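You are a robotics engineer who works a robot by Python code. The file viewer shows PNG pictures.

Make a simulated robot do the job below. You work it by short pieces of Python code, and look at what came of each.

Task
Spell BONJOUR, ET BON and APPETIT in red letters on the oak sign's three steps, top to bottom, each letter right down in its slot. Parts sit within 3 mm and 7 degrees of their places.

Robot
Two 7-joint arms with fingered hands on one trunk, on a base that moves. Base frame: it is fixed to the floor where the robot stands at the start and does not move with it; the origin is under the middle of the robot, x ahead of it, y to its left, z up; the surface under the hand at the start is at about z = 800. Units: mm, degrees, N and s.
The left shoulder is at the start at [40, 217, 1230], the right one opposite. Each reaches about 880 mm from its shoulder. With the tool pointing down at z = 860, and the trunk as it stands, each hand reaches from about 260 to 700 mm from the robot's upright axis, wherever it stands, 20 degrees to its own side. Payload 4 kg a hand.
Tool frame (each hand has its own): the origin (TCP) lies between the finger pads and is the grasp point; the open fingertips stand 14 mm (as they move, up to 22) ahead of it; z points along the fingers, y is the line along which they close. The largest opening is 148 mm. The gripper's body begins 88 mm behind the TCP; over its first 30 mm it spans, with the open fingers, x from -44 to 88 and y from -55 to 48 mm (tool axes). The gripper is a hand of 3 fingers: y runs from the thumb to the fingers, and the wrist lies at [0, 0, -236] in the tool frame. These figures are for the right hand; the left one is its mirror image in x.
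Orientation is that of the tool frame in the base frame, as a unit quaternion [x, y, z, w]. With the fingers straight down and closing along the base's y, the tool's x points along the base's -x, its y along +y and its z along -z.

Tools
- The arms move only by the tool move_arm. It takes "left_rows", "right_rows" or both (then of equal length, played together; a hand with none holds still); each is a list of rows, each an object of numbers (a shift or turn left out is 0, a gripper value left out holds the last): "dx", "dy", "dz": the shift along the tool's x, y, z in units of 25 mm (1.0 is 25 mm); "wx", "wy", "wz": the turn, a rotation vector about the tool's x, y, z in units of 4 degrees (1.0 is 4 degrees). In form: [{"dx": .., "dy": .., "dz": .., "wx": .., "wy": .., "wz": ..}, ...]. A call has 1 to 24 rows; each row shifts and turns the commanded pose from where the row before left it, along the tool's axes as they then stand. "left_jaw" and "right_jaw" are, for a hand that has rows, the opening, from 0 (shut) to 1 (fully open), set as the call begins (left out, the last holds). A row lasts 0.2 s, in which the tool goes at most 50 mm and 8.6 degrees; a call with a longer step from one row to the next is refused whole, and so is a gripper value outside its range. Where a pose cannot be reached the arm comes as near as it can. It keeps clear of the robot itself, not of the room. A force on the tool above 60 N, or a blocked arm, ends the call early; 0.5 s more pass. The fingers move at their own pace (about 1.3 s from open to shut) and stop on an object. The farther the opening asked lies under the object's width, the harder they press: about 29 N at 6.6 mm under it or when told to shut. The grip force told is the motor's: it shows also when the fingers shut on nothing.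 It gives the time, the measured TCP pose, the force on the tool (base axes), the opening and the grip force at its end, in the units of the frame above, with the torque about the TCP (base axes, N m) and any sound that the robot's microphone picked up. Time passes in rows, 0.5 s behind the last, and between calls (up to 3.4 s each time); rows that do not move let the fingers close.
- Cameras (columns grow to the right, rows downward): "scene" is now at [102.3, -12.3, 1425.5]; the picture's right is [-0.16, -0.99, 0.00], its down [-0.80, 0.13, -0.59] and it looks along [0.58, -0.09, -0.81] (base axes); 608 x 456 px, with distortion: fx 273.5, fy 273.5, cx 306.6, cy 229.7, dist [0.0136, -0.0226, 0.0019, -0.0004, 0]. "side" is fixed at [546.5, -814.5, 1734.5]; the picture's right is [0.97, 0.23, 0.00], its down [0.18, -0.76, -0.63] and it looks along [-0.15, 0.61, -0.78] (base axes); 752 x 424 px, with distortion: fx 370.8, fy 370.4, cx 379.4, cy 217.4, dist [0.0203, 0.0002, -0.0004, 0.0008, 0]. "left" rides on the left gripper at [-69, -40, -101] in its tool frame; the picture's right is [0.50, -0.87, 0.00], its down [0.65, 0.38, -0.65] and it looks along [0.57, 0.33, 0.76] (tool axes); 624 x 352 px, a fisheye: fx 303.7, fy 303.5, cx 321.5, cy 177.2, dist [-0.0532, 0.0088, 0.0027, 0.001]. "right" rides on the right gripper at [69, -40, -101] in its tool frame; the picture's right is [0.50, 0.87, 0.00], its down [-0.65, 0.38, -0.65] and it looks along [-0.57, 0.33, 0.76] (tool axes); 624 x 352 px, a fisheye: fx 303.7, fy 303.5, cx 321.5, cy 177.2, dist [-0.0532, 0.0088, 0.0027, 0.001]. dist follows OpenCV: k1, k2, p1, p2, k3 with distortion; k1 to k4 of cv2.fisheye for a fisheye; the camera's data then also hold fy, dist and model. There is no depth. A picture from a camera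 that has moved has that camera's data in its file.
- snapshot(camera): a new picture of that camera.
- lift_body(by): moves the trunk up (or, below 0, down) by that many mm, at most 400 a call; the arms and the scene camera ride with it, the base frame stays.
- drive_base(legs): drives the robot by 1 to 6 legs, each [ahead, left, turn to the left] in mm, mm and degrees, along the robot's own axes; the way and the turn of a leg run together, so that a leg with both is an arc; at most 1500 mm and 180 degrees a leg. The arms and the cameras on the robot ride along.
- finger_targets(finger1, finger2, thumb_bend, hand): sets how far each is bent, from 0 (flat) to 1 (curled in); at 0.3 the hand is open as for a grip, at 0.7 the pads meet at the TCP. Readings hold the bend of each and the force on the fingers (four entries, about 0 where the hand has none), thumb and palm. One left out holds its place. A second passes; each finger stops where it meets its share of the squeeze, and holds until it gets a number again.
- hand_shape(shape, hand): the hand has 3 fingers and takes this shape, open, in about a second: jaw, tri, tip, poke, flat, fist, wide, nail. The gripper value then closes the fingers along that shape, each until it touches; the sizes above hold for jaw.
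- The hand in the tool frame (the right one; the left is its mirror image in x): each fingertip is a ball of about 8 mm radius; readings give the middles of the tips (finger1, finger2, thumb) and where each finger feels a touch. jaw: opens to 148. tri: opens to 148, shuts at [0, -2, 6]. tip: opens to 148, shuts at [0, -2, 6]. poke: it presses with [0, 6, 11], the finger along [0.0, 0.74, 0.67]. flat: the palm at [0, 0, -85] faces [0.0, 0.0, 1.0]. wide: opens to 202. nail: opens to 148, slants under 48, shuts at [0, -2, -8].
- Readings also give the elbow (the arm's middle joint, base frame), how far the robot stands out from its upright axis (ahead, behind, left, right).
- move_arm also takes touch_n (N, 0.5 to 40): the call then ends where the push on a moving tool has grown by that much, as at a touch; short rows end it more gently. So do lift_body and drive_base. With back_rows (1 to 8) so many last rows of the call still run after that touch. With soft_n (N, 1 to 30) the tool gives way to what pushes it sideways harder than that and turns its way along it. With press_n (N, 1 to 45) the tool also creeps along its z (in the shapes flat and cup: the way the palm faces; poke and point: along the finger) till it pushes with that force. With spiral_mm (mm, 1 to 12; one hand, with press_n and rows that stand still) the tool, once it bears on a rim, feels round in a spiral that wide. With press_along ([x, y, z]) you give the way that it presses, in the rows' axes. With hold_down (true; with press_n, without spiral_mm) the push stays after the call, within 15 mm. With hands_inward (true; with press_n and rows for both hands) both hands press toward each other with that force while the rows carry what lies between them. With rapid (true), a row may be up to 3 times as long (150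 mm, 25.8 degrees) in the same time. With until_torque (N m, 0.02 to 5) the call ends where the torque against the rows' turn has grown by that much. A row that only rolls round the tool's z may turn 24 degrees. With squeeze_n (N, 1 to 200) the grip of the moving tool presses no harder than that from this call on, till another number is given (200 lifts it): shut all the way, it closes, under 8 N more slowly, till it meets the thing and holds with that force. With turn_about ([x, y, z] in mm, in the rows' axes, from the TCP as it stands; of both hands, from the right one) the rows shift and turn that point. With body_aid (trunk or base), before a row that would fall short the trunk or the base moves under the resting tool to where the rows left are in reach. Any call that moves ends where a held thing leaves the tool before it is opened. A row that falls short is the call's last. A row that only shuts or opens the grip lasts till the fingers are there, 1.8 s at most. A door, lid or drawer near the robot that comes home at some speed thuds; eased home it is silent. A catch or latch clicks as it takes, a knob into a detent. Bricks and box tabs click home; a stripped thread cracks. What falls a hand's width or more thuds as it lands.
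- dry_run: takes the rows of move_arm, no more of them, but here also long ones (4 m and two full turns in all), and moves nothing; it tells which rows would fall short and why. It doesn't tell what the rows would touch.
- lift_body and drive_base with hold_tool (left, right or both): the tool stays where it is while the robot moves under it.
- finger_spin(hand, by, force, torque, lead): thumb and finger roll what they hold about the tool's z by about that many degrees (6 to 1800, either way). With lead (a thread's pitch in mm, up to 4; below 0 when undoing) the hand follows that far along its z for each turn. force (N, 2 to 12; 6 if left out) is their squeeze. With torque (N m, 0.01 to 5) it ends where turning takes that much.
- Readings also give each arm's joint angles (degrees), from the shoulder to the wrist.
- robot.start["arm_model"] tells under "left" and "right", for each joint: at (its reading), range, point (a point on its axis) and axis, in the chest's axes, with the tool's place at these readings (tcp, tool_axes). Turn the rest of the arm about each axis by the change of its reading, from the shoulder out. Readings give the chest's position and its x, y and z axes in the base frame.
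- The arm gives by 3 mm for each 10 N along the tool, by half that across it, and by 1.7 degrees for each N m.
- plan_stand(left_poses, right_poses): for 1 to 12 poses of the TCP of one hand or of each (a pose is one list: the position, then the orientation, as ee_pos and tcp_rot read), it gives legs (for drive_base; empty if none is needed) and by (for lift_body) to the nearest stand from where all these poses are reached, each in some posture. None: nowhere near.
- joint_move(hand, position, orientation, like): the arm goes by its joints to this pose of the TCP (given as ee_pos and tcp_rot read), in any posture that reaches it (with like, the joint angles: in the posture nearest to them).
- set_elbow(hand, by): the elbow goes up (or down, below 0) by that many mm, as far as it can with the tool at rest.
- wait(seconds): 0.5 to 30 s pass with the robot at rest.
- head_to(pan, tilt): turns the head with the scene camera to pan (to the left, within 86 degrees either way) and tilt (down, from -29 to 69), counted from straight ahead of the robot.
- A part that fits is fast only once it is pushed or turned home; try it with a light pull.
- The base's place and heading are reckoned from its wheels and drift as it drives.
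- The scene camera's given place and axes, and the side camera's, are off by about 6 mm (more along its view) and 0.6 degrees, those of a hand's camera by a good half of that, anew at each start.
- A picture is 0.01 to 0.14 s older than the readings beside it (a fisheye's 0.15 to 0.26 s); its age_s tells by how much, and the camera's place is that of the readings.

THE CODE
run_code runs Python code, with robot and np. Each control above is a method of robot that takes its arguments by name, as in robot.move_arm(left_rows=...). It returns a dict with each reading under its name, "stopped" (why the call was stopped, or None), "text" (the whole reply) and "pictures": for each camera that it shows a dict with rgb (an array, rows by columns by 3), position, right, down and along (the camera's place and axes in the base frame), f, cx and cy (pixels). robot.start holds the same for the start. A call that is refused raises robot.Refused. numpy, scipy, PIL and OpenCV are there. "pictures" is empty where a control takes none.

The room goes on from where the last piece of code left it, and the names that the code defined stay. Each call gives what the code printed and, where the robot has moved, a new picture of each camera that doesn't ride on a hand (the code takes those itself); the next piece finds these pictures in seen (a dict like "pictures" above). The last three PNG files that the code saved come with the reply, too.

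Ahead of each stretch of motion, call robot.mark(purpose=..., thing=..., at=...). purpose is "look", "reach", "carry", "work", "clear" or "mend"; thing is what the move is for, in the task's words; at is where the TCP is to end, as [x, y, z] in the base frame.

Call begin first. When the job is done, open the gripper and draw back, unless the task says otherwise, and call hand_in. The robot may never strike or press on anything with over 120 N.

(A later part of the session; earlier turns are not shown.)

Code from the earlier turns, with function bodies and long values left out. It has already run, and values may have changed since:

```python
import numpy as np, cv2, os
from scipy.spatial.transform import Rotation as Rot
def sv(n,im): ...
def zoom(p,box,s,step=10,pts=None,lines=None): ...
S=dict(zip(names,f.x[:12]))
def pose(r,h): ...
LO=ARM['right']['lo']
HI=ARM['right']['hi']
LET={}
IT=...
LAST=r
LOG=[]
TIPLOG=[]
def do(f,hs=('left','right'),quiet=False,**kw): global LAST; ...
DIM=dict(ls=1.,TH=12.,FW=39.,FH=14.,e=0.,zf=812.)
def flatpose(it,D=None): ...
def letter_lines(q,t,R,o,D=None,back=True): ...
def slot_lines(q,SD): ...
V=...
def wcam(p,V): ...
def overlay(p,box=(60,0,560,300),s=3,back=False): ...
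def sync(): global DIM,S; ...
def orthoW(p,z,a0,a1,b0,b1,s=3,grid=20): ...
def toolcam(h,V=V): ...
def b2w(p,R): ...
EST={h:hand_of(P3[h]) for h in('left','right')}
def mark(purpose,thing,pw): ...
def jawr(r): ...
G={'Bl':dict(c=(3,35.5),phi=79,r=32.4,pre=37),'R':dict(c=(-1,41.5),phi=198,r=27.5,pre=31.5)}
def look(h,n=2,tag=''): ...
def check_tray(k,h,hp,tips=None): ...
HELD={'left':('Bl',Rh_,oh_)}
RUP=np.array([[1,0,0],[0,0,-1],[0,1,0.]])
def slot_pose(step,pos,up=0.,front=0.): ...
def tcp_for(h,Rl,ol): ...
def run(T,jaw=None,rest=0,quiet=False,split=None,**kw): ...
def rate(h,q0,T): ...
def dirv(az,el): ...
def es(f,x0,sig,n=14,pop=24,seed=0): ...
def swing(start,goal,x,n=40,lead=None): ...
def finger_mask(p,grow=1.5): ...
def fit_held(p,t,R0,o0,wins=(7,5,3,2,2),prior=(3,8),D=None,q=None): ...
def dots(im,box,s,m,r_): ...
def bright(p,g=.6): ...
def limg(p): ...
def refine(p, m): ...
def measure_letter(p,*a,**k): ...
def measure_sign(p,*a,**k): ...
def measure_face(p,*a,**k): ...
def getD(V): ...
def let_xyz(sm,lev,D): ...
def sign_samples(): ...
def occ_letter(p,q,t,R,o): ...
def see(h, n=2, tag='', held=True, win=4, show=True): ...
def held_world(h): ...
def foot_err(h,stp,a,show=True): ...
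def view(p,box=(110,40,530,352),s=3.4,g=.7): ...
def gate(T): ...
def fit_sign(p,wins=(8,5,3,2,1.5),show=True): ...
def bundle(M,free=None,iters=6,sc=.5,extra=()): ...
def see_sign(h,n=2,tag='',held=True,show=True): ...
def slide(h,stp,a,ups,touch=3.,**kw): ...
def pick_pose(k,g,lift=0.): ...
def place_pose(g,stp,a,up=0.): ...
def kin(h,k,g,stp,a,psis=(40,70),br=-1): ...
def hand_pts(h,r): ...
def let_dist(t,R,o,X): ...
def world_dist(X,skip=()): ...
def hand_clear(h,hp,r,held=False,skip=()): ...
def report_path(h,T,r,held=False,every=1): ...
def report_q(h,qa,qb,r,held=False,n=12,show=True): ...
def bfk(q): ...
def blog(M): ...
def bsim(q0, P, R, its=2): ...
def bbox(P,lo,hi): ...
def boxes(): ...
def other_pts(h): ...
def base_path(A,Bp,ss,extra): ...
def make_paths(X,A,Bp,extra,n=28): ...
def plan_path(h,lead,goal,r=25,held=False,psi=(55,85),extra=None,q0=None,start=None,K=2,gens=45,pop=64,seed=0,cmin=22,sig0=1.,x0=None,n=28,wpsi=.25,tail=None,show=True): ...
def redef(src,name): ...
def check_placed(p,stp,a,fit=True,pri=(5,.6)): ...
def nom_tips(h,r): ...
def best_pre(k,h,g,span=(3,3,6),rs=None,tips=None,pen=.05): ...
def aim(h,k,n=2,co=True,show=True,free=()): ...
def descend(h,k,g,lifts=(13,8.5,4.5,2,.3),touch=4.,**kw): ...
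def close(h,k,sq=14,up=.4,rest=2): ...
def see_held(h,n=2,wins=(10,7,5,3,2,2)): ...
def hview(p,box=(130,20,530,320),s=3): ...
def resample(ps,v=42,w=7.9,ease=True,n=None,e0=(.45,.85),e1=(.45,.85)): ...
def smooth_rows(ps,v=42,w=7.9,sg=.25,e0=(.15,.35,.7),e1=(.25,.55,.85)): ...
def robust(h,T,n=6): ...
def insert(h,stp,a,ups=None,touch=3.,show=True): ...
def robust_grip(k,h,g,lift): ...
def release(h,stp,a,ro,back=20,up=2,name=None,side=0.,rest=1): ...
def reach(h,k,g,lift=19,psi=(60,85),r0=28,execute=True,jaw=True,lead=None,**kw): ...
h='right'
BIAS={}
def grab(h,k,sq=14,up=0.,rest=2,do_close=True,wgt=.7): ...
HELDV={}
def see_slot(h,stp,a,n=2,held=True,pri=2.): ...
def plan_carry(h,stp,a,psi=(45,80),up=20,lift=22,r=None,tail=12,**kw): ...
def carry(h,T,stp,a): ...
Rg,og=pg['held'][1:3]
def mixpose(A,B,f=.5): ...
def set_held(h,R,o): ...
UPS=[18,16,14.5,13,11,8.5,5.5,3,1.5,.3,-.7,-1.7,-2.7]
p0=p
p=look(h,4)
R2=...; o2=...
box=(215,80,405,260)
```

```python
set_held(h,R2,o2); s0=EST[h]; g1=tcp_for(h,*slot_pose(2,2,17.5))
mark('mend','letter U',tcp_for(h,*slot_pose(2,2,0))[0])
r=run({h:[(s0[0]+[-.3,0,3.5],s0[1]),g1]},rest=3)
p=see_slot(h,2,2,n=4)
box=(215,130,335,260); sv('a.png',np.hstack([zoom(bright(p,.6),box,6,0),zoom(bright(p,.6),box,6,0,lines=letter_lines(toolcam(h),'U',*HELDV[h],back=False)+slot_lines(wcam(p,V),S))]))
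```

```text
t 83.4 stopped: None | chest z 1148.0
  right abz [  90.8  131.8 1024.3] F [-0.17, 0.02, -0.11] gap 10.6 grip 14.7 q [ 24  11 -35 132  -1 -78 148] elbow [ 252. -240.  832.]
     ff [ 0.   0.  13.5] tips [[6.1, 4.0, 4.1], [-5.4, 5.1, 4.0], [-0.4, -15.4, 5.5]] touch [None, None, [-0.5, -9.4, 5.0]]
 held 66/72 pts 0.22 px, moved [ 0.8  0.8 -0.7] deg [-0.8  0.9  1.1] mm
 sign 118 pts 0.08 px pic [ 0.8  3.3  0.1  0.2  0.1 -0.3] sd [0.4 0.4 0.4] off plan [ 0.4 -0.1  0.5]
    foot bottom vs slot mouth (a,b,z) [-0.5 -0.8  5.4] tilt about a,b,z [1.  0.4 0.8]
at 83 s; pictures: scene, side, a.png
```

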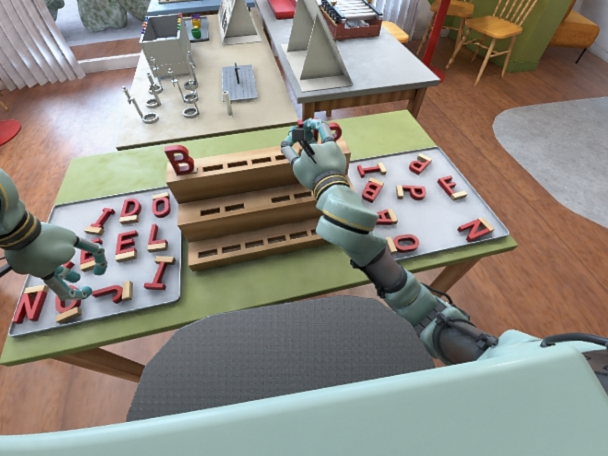

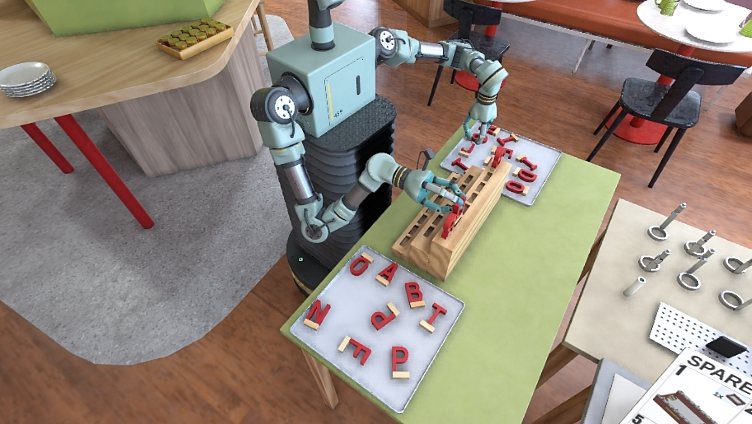

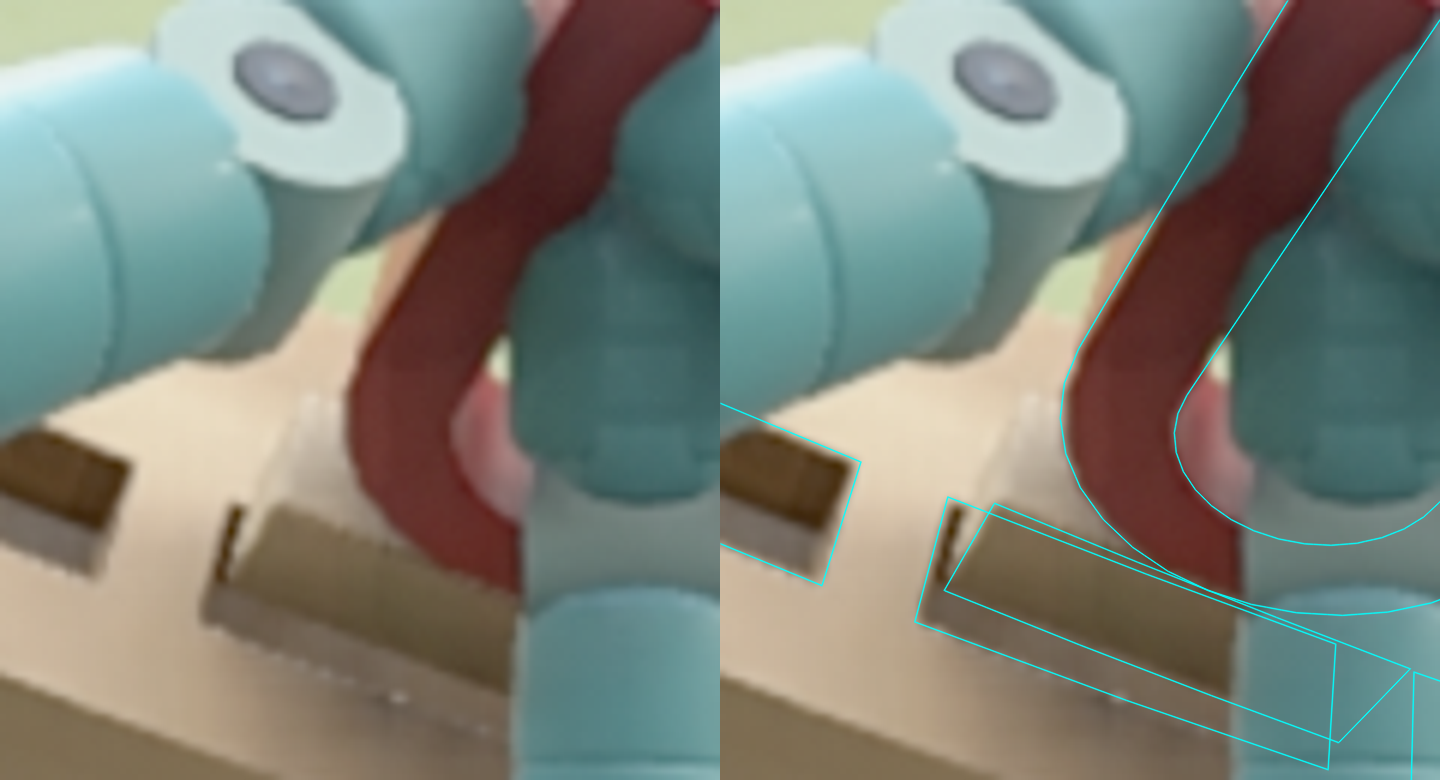

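```python
set_held(h,*mixpose(HELDV[h],(R2,o2),.4)); foot_err(h,2,2)
def slide(h,stp,a,ups,touch=3.,da=0.,db=0.,**kw):
    T={h:[tcp_for(h,RUP,slot_pose(stp,a,u)[1]+[da,db,0]) for u in ups]}
    return run(T,touch_n=touch,**kw)
def insert(h,stp,a,ups=None,touch=3.,da=0.,db=0.):
    z0=b2w(*pose(LAST,h))[0][2]; e0=foot_err(h,stp,a,False)[0]; ups=ups or [u for u in UPS if u<e0[2]+DIM['FH']-1]
    r=slide(h,stp,a,ups,touch,da,db); dz=b2w(*pose(r,h))[0][2]-z0; print('   went down %.1f -> foot bottom at %.1f'%(-dz,e0[2]+dz)); return r
r=insert(h,2,2,ups=[16.5,15,13.7,12.5,11.2,9,6,3.5,1.8,.5,-.7,-1.7,-2.7],touch=2.2,da=-.2)
p=see_slot(h,2,2,held=False); sv('b.png',view(p,s=3))
```

```text
foot bottom vs slot mouth (a,b,z) [-0.  -0.5  5. ] tilt about a,b,z [0.7 0.1 0.5]
t 86.2 stopped: stopped in row 12 (right hand): the force on the tool changed by as much as was asked; the commanded pose now lies on the row's line, as far along as the tool got | chest z 1149.5
  right abz [  90.1  133.6 1006. ] F [-0.1, 0.3, 2.2] gap 10.7 grip 13.8 q [ 22  12 -36 130  -4 -76 149] elbow [ 252. -244.  826.]
     ff [ 0.1  0.1 13.6] tips [[6.1, 4.0, 4.1], [-4.2, 4.9, 4.4], [-0.4, -15.4, 5.5]] touch [None, None, [-0.5, -10.2, 4.9]]
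!! right stopped in row 12 (right hand): the force on the tool changed by as much as was asked; the commanded pose now lies on the row's line, as far along as the tool got off by [-2.12  2.34  5.59]
   went down 18.3 -> foot bottom at -13.3
 sign 99 pts 0.08 px pic [ 0.6  2.1 -0.4  0.2 -0.   0. ] sd [0.5 0.3 0.4] off plan [ 1.1 -2.  -1. ]
    foot bottom vs slot mouth (a,b,z) [ -1.2   0.4 -11.7] tilt about a,b,z [ 0.1 -0.  -0.2]
at 86 s; pictures: scene, side, b.png
```

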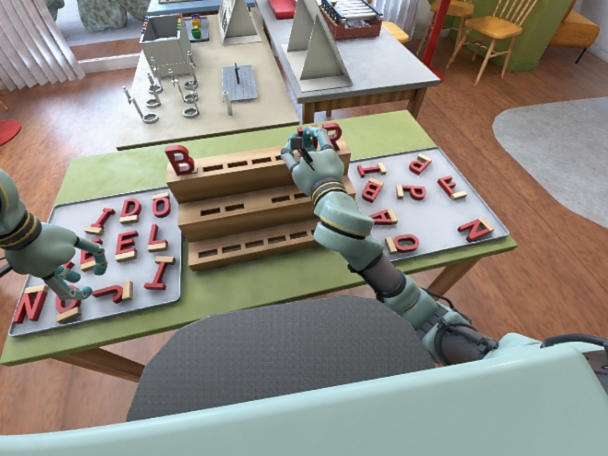

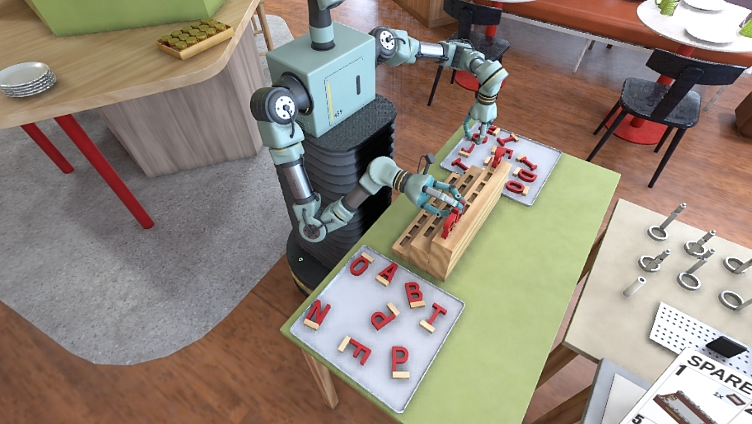

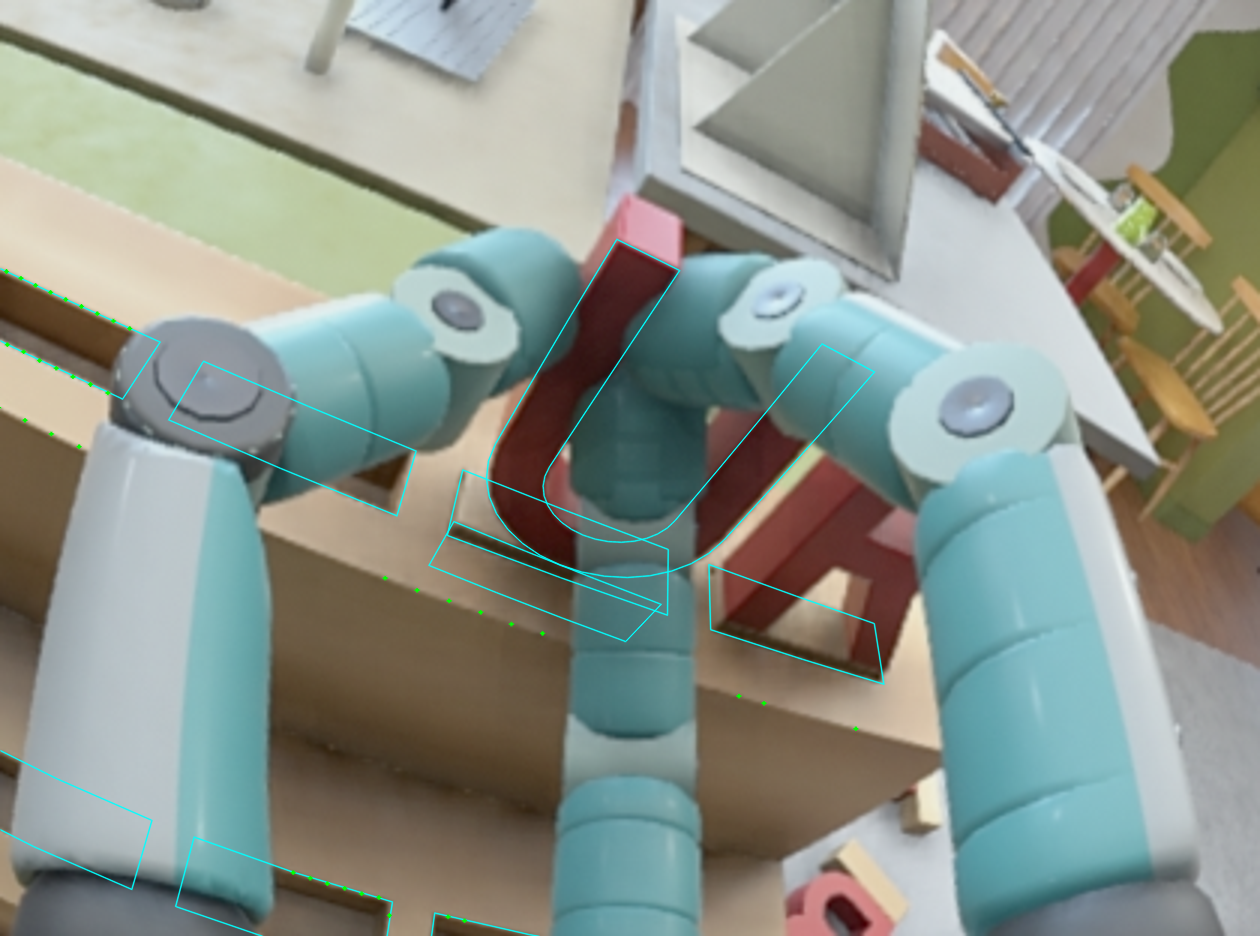

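```python
r=release('right',2,2,18.2,up=.5)
p=look('right'); sv('b.png',check_placed(p,2,2))
GN=dict(IT['Nr'] and {}); 
sv('a.png',np.vstack([orthoW([x for x in LOG if x.get('tag')=='aim R'][0],DIM['zf']+DIM['TH'],400,570,-100,10,5),]))
```

```text
t 88.3 stopped: None | chest z 1149.5
  right abz [  88.5  113.7 1006.6] F [-0.2, 0.4, -0.7] gap 22.3 grip 0.1 q [ 20  11 -36 134  -4 -78 148] elbow [ 246. -262.  818.]
     ff [0.1 0.  0.1] tips [[15.0, 9.1, 4.4], [-15.1, 9.4, 4.5], [0.0, -18.6, 5.5]] touch None
 placed U pts 90 res 0.27 offset [-1.3 -3.3  2.7] tilt [-2.7  0.6  2.9] pic [ 1.3  2.3 -0.7  0.3  0.1  0.1]
at 88 s; pictures: scene, side, b.png, a.png
```

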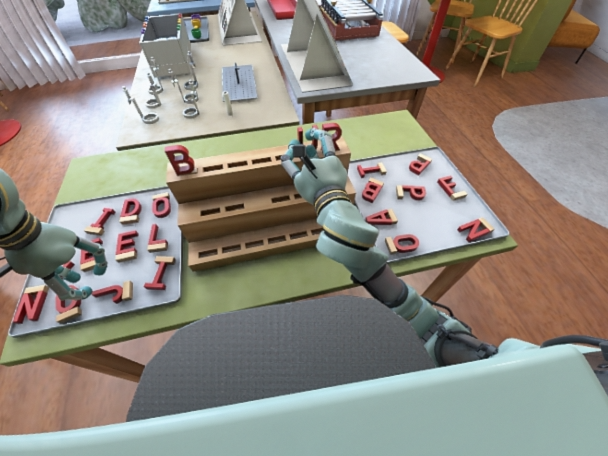

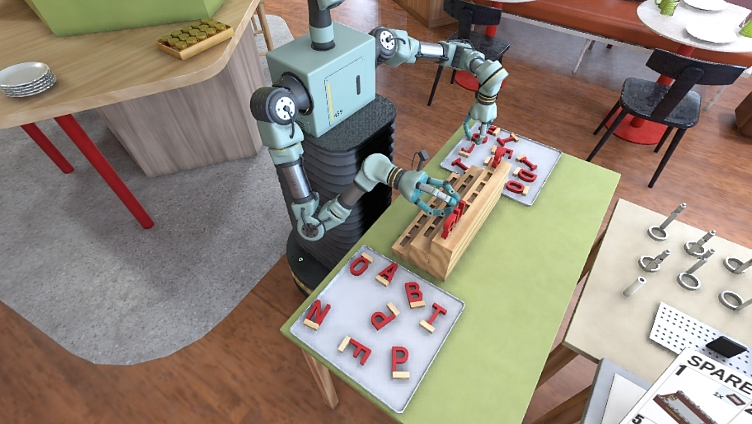

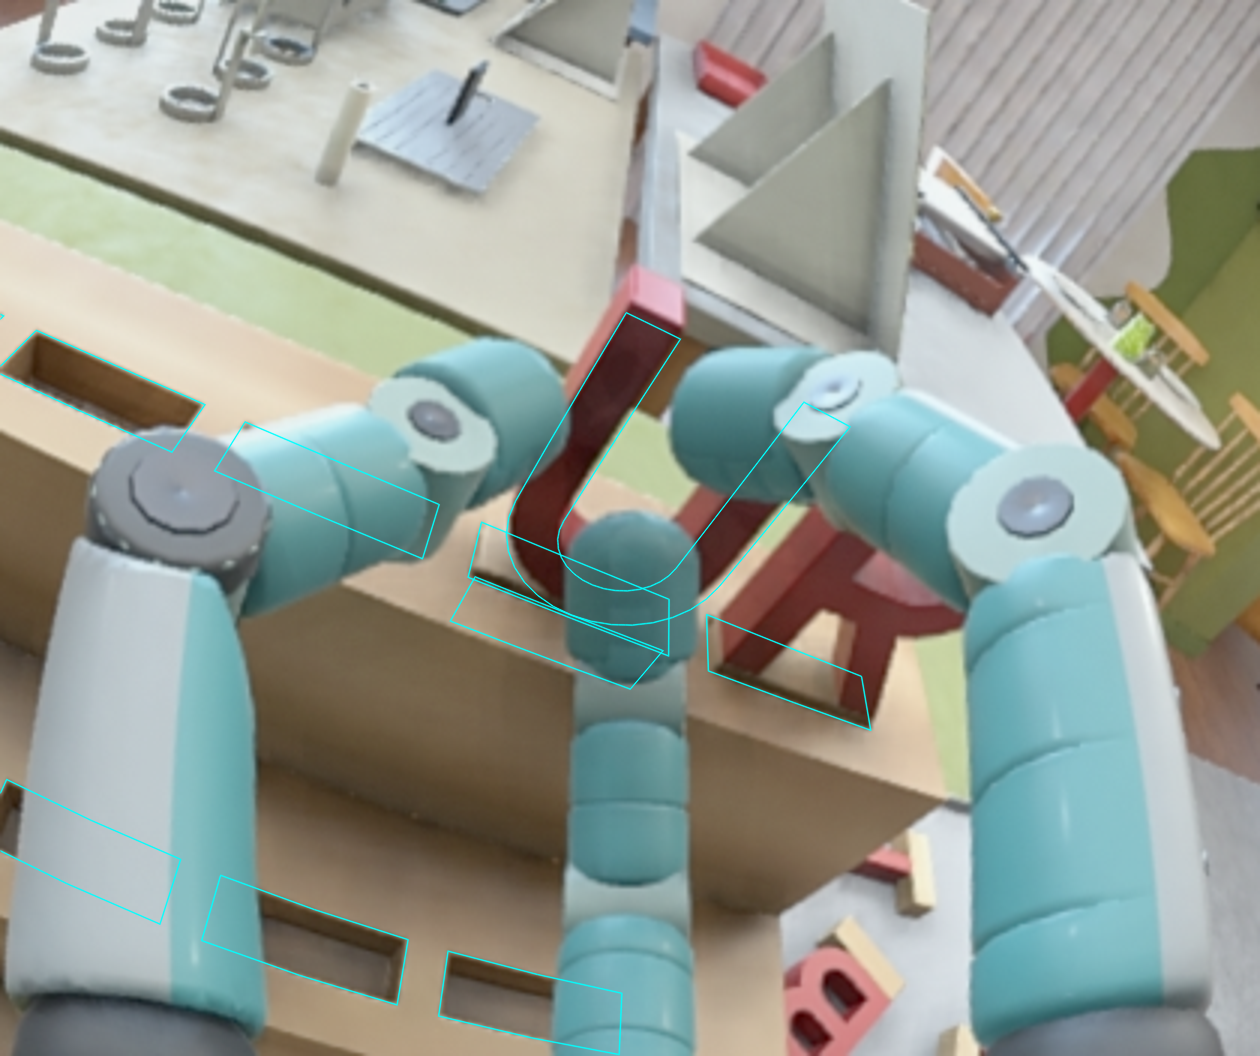

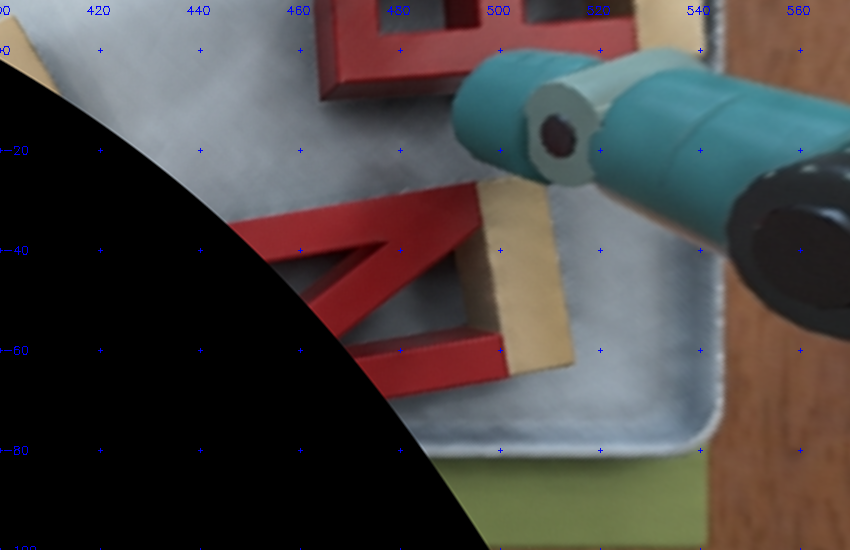

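```python
print(np.round(LET['N'][0],1), len(LET['N']))
for phi,cx in((120,-19),(180,19),(60,19)): kin('right','Nr',dict(c=(cx,38),phi=phi,r=20),2,-1,psis=(45,60,80))
bl=np.array([(b[i],np.hypot(*t[i][:2]),t[i][2],i) for h_,b,t,g_,f_ in TIPLOG for i in range(3) if f_[[0,1,4][i]]<.5])
for i in range(3):
    m=bl[bl[:,3]==i]; print(i,[(round(b,2),round(m[np.abs(m[:,0]-b)<.001,1].mean(),1),round(m[np.abs(m[:,0]-b)<.001,2].mean(),1)) for b in np.unique(m[:,0])])
```

```text
[[-20.    0. ]
 [-11.    0. ]
 [-11.   42. ]
 [  9.6   0. ]
 [ 20.    0. ]
 [ 20.   60. ]
 [ 11.   60. ]
 [ 11.   18. ]
 [ -9.6  60. ]
 [-20.   60. ]] 1
  Nr phi 120 pick psi 45 (array([  17,   48,    4,  105,  140, -177,  142]), (138, 49))
  Nr phi 120 pick psi 60 (array([  17,   59,   -7,  105,  117, -140,  116]), (158, 49))
  Nr phi 120 pick psi 80 (array([  28,   72,  -31,  105,  111, -113,  106]), (183, 49))
  Nr phi 120 place psi 45 (array([  43,    2,  -72,  112,   -8, -105, -114]), (-6, 24))
  Nr phi 120 place psi 60 (array([  54,    4,  -83,  112,    5, -118,  -97]), (10, 35))
  Nr phi 120 place psi 80 (array([  68,    4,  -98,  112,   25, -132,  -72]), (36, 35))
  Nr phi 180 pick psi 45 (array([  25,   47,   -3,   99,  126, -164,   69]), (135, 49))
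  Nr phi 180 pick psi 60 (array([  28,   57,  -17,   99,  115, -137,   55]), (155, 49))
  Nr phi 180 pick psi 80 (array([  43,   69,  -46,   99,  111, -112,   45]), (179, 49))
  Nr phi 180 place psi 45 (array([  42,    7,  -69,  117,   -8, -103, -177]), (10, 22))
  Nr phi 180 place psi 60 (array([  52,   10,  -80,  117,    4, -115, -159]), (25, 35))
  Nr phi 180 place psi 80 (array([  67,   10,  -97,  117,   22, -129, -134]), (42, 35))
  Nr phi 60 pick psi 45 (array([  25,   47,   -3,   99,  126, -164, -171]), (135, 49))
  Nr phi 60 pick psi 60 (array([  28,   57,  -17,   99,  115, -137,  175]), (155, 49))
  Nr phi 60 pick psi 80 (array([  43,   69,  -46,   99,  111, -112,  165]), (179, 49))
  Nr phi 60 place psi 45 (array([  42,    7,  -69,  117,   -8, -103,  -57]), (10, 22))
  Nr phi 60 place psi 60 (array([  52,   10,  -80,  117,    4, -115,  -39]), (25, 35))
  Nr phi 60 place psi 80 (array([  67,   10,  -97,  117,   22, -129,  -14]), (42, 35))
0 [(np.float64(0.3), np.float64(81.8), np.float64(6.0)), (np.float64(0.54), np.float64(36.3), np.float64(5.8)), (np.float64(0.55), np.float64(36.1), np.float64(4.9)), (np.float64(0.56), np.float64(33.6), np.float64(5.6)), (np.float64(0.58), np.float64(28.9), np.float64(4.6)), (np.float64(0.59), np.float64(28.9), np.float64(5.6)), (np.float64(0.62), np.float64(24.4), np.float64(6.7)), (np.float64(0.64), np.float64(18.9), np.float64(5.0)), (np.float64(0.65), np.float64(17.5), np.float64(4.4)), (np.float64(0.71), np.float64(7.8), np.float64(4.2))]
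1 [(np.float64(0.3), np.float64(82.3), np.float64(6.4)), (np.float64(0.55), np.float64(36.4), np.float64(6.5)), (np.float64(0.56), np.float64(34.0), np.float64(5.9)), (np.float64(0.58), np.float64(29.7), np.float64(5.8)), (np.float64(0.59), np.float64(29.1), np.float64(4.8)), (np.float64(0.62), np.float64(23.3), np.float64(6.6)), (np.float64(0.64), np.float64(19.0), np.float64(5.3)), (np.float64(0.65), np.float64(17.8), np.float64(4.5)), (np.float64(0.71), np.float64(7.1), np.float64(3.6))]
2 [(np.float64(0.3), np.float64(82.5), np.float64(5.8)), (np.float64(0.54), np.float64(37.7), np.float64(6.0)), (np.float64(0.56), np.float64(32.6), np.float64(6.0)), (np.float64(0.58), np.float64(28.5), np.float64(5.0)), (np.float64(0.61), np.float64(24.4), np.float64(6.4)), (np.float64(0.64), np.float64(19.4), np.float64(5.4))]
at 88 s; pictures: none, as the robot has not moved
```

```python
def bend(r): return float(.7-.4*(r-8)/74.3)
def reach(h,k,g,lift=19,psi=(60,85),r0=28,execute=True,jaw=True,lead=None,rest=3,**kw):
    goal=pick_pose(k,g,lift); pre=pick_pose(k,g,lift+14); kw.setdefault('gens',60)
    pl=plan_path(h,lead or [],pre,r=r0,psi=psi,K=3,tail=[goal],**kw); T=smooth_rows(pl['ps'],e0=(.4,.8),e1=(.2,.45,.8)); Q=report_path(h,T,r0,every=3); 
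    hc=min(hand_clear(h,hp,g.get('pre',r0) if i>4 else r0)[0] for i,hp in enumerate(T)); print('min hand clearance',hc,'rows',len(T),'min margin',np.minimum(Q-LO,HI-Q).min(0).round())
    if execute:
        gate({h:T}); assert hc>1 and abs(Q[-1]-pl['q']).max()<25
        mark('reach','letter '+IT[k][0],pick_pose(k,g)[0]); run({h:T},jaw={h:jawr(g['pre'])} if jaw else None,rest=rest,split=[len(T)-2] if 24<len(T)+rest<=27 else None)
    return T
G['Nr']=dict(c=(-19.3,38),phi=120,r=13,pre=22)
T=reach('right','Nr',G['Nr'],lift=20,r0=22,rest=0)
r=do(robot.finger_targets,hs=('right',),hand='right',finger1=bend(50))
p=aim('right','Nr'); sv('b.png',overlay(p,(100,0,540,352),3)); print(check_tray('Nr','right',pick_pose('Nr',G['Nr'],11)))
sv('a.png',orthoW(p,DIM['zf']+7,400,560,-110,10,6))
```

```text
cost 21.0 {'rows': 12.4, 'len': 6.4, 'joints': 2.1} psi 81 extra 0 q [  37   75  -36  107  117 -116  110] x [ 90 -10  62  -8   1  13  19  -7   3   0  -3   4   3  -7   4   1   0   1]
0 [ 103  109 1004] z [-0.06  1.   -0.05] [ 20  14 -34 135   2 -80 147] psi 25 arm (31, 57) hand (9.1, '@U') err 0
3 [190  83 982] z [-0.2   0.92 -0.35] [ 25  38 -24 141  46 -89 144] psi 46 arm (104, 76) hand (27.8, 'sign') err 0
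6 [284  51 937] z [-0.21  0.71 -0.67] [ 28  60 -22 132  77 -85 132] psi 64 arm (161, 121) hand (69.8, 'sign') err 1
9 [370   0 896] z [-0.13  0.39 -0.91] [ 33  71 -29 121 102 -95 121] psi 74 arm (184, 121) hand (70.2, 'Or') err 1
12 [453 -63 857] z [-0.02  0.06 -1.  ] [  36   75  -35  109  115 -112  110] psi 80 arm (190, 91) hand (25.6, 'Nr') err 1
14 [465 -72 837] z [ 0. -0. -1.] [  35   74  -37  107  115 -113  108] psi 82 arm (189, 71) hand (6.5, 'Nr') err 1
min hand clearance 6.5 rows 15 min margin [ 86.  37. 110.   3.  48.  50.  25.]
t 92.5 stopped: None | chest z 1148.3
  right abz [463.9 -71.2 837.4] F [0.1, -0.2, -0.3] gap 29.9 grip 0.0 q [  35   74  -37  107  115 -114  109] elbow [ 531. -344. 1066.]
     ff [0.  0.  0.1] tips [[18.8, 11.3, 6.1], [-19.1, 10.6, 5.0], [-0.3, -22.4, 4.2]] touch None
t 93.8 stopped: None | chest z 1148.3
  right abz [463.7 -71.  837.4] F [0.05, -0.09, -0.18] gap 47.1 grip 0.1 q [  35   74  -37  107  115 -114  109] elbow [ 535. -343. 1065.]
     ff [0.1 0.1 0. ] tips [[41.0, 24.2, 6.2], [-19.1, 10.6, 5.0], [-0.3, -22.4, 4.2]] touch None
 aim [('F', 135, 0.25), ('Nr', 172, 0.28)] 
   pic [ 0.5 -0.4  0.6 -0.2 -0.1  0.3] sd [0.5 0.5 0.3] off plan [-0.5  0.5 -0.1] [-0.2 -0.2 -0.4] letter moved {'Nr': array([0.1, 0.6, 0.5])}
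(array([ 0. , -6.3, -6.3]), [[28.3, 37.5, 5.4], [-30.5, 19.3, 6.6], [-30.8, 57.2, 7.4]])
at 94 s; pictures: scene, side, b.png, a.png
```

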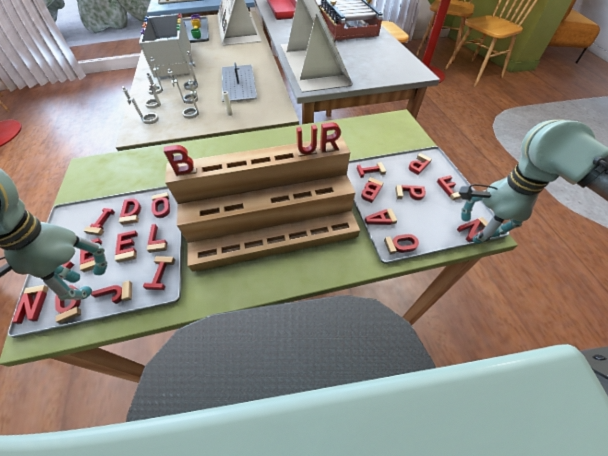

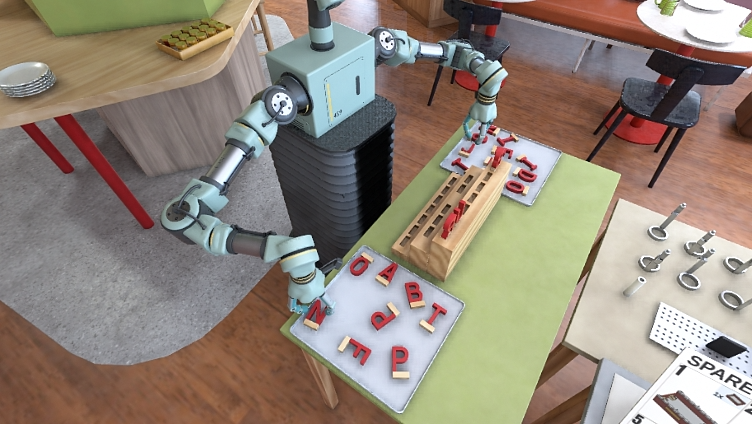

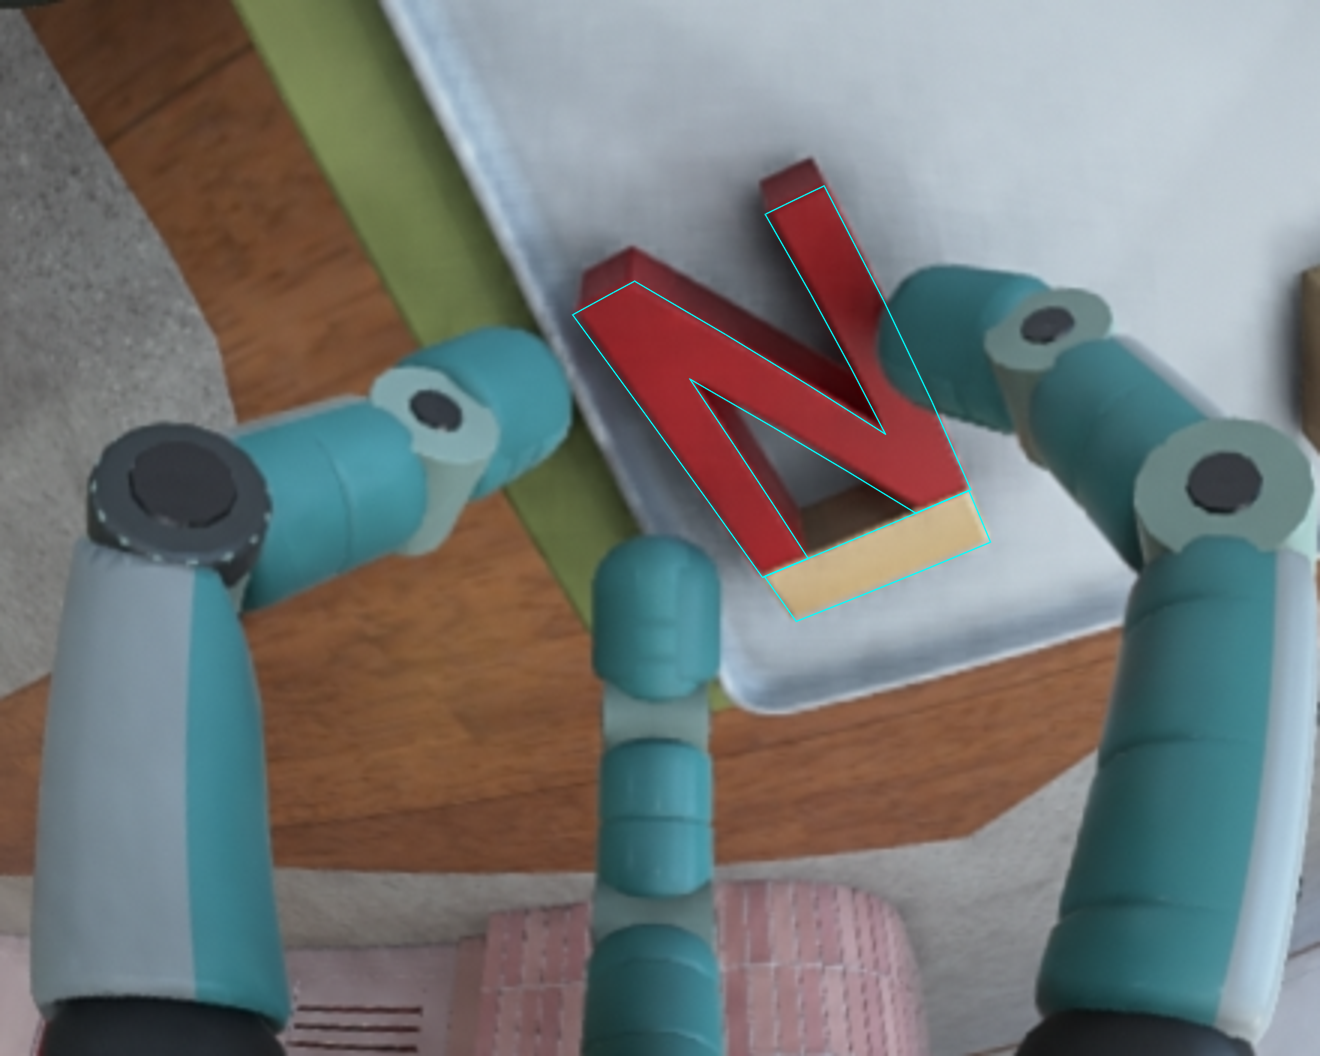

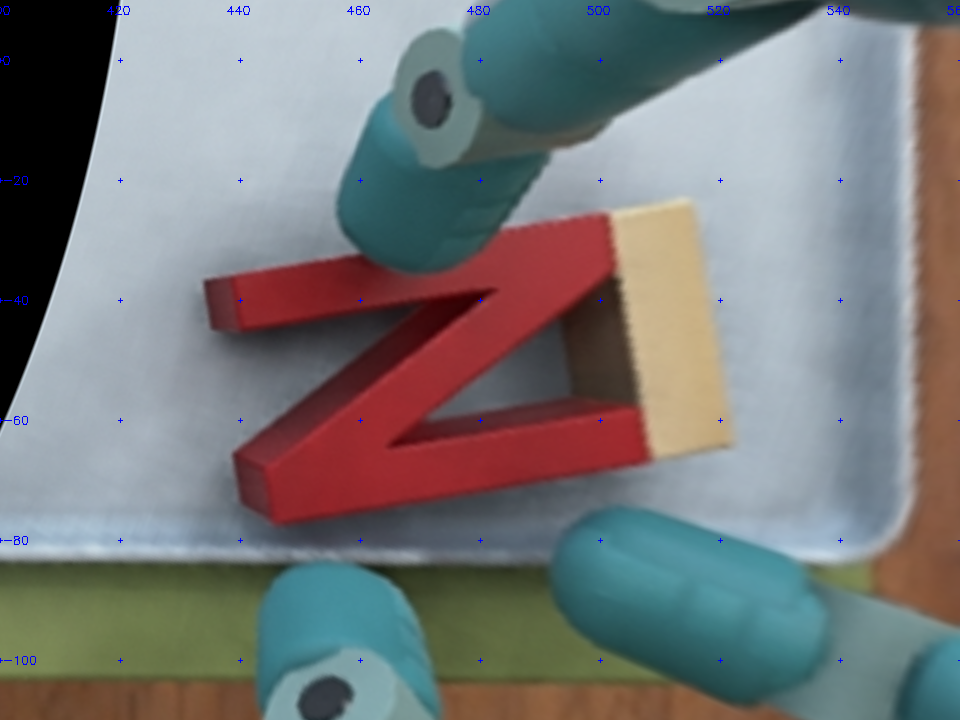

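```python
h='right'; g=dict(G['Nr'],c=(-18.4,37.5)); Rl,ol=flatpose(IT['Nr']); ex=Rl[:,0]
hp=pick_pose('Nr',g,10.8)
T=[pick_pose('Nr',g,17),pick_pose('Nr',g,13),hp]+[(hp[0]+ex*d,hp[1]) for d in(2,6,11,16,20.5,23.5)]
mark('work','letter N',T[-1][0]); r=run({h:T},touch_n=3,rest=1)
if not r['stopped']:
    V['it_Nr'][:2]+=ex[:2]*21.5; sync()
p=look(h); p['occ']=finger_mask(p); Rl,ol=flatpose(IT['Nr']); hp=EST[h]
Rv,ov,m,r_=fit_held(p,'N',hp[1].T@Rl,hp[1].T@(ol-hp[0]),wins=(14,10,7,5,3,2,2)); p['held']=('Nr',Rv,ov); sv('b.png',hview(p,(130,20,560,320)))
print(((np.array(LAST[h+'_fingertips'])-ov)@Rv).round(1),np.median(np.abs(r_)),hp[0]+hp[1]@ov-ol,np.degrees(Rot.from_matrix(Rl.T@hp[1]@Rv).as_rotvec()))
```

```text
t 96.1 stopped: None | chest z 1148.3
  right abz [459.7 -49.7 825.6] F [-0.7, 0.0, 0.1] gap 49.3 grip 0.1 q [  38   70  -38  102  114 -116  108] elbow [ 524. -325. 1050.]
     ff [0. 0. 0.] tips [[43.8, 25.0, 6.0], [-19.1, 10.6, 5.0], [-0.3, -22.4, 4.2]] touch None
[[ 34.3  38.    4.5]
 [-27.4  19.1   5.3]
 [-27.5  57.1   5.9]] 0.2180787038227114 [ 0.31 -0.18  0.82] [0.35 0.34 0.13]
at 96 s; pictures: scene, side, b.png
```

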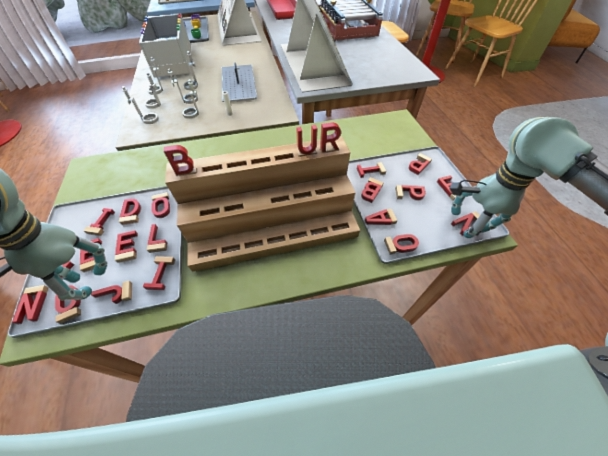

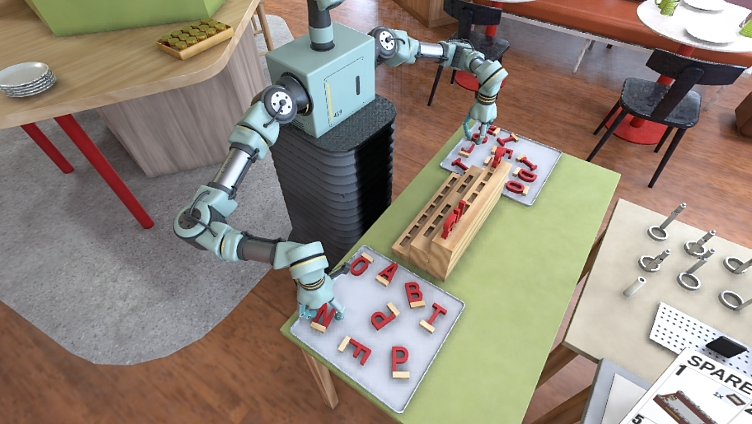

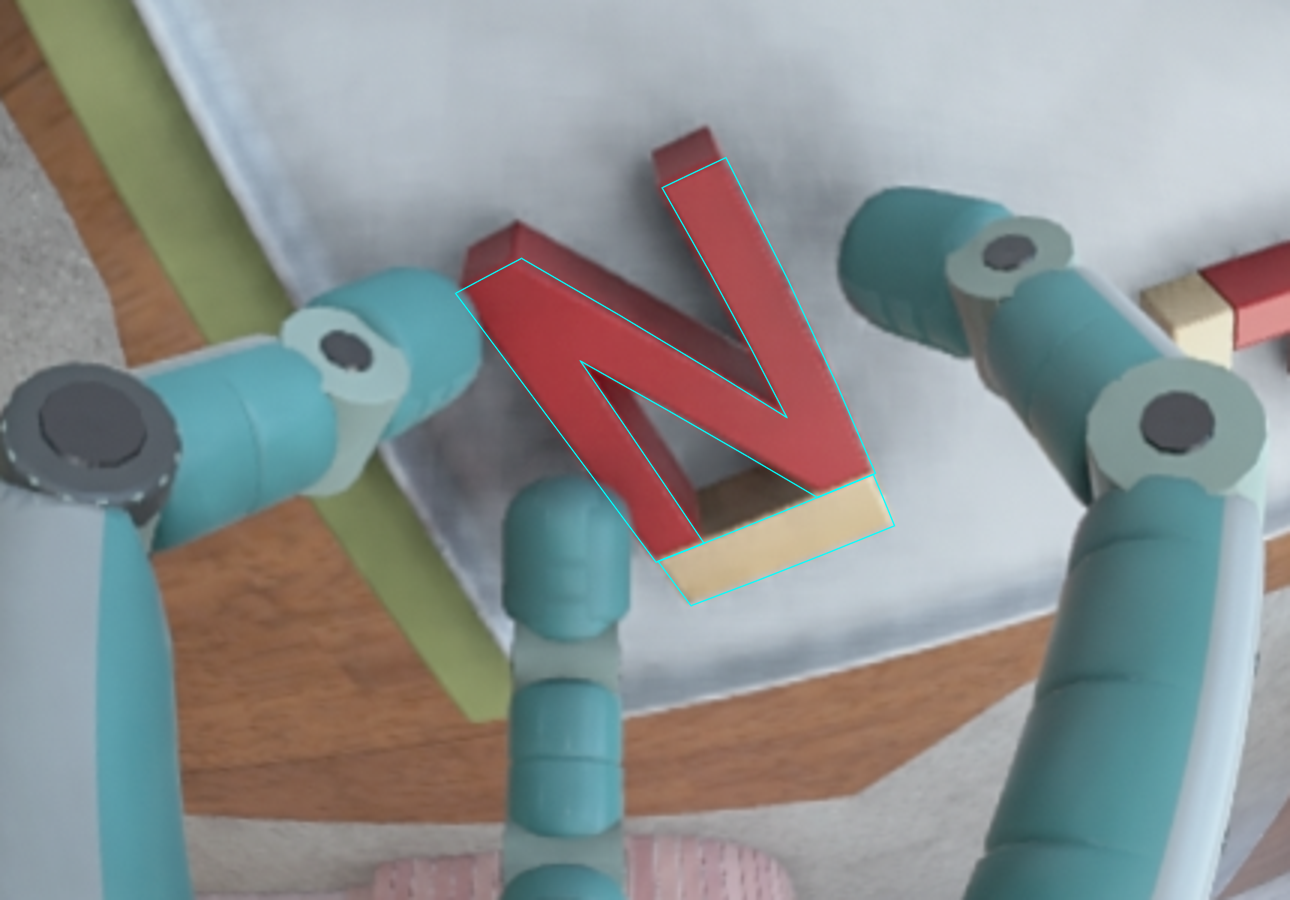

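```python
G['Nr']['c']=(-19.3,37.5); mark('reach','letter N',pick_pose('Nr',G['Nr'])[0])
print(check_tray('Nr',h,pick_pose('Nr',G['Nr'],1.5)))
r=descend(h,'Nr',G['Nr'],lifts=(10,6.5,3.2,1.4))
if not r['stopped']: p=grab(h,'Nr',rest=3); sv('b.png',hview(p,(130,20,560,320))); print(LAST['right_bend'])
```

```text
(array([2.8, 2.4, 2.7]), [[31.1, 37.7, -3.9], [-30.5, 18.8, -2.9], [-30.8, 56.7, -2.1]])
t 97.4 stopped: None | chest z 1148.3
  right abz [460.2 -51.6 818.7] F [1.1, 0.7, 0.1] gap 49.3 grip 0.3 q [  36   70  -38  102  112 -114  106] elbow [ 525. -325. 1045.]
     ff [0.3 0.3 0. ] tips [[43.8, 25.0, 6.0], [-19.1, 10.6, 5.0], [-0.3, -22.4, 4.2]] touch None
t 99.0 stopped: None | chest z 1148.3
  right abz [460.1 -51.6 818.8] F [-0.1, 0.04, 0.9] gap 29.7 grip 14.0 q [  36   70  -38  102  112 -114  106] elbow [ 525. -325. 1045.]
     ff [13.8 10.2  9.6] tips [[38.0, 22.5, 5.7], [-7.0, 0.1, 1.5], [-0.2, -9.9, 3.1]] touch [[33.5, 20.1, 6.3], [-3.0, -0.5, 4.2], [1.2, -7.0, 3.1]]
 grab Nr [('F', 137), ('Nr', 192)] hand off plan [-0.5 -1.7 -1.7] letter moved [-0.3 -2.4 -1. ]
   free fit 196 pts 0.23 px; flat minus free: deg [-0.4 -2.7  0.7] mm [ 0.  -0.   0.1] face z in tool 0.6 tips in letter [[25.0, 38.0, -4.7], [-25.1, 33.5, -1.3], [-24.5, 45.6, -2.9]]
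[0.5, 0.72, 0.67]
at 99 s; pictures: scene, side, b.png
```

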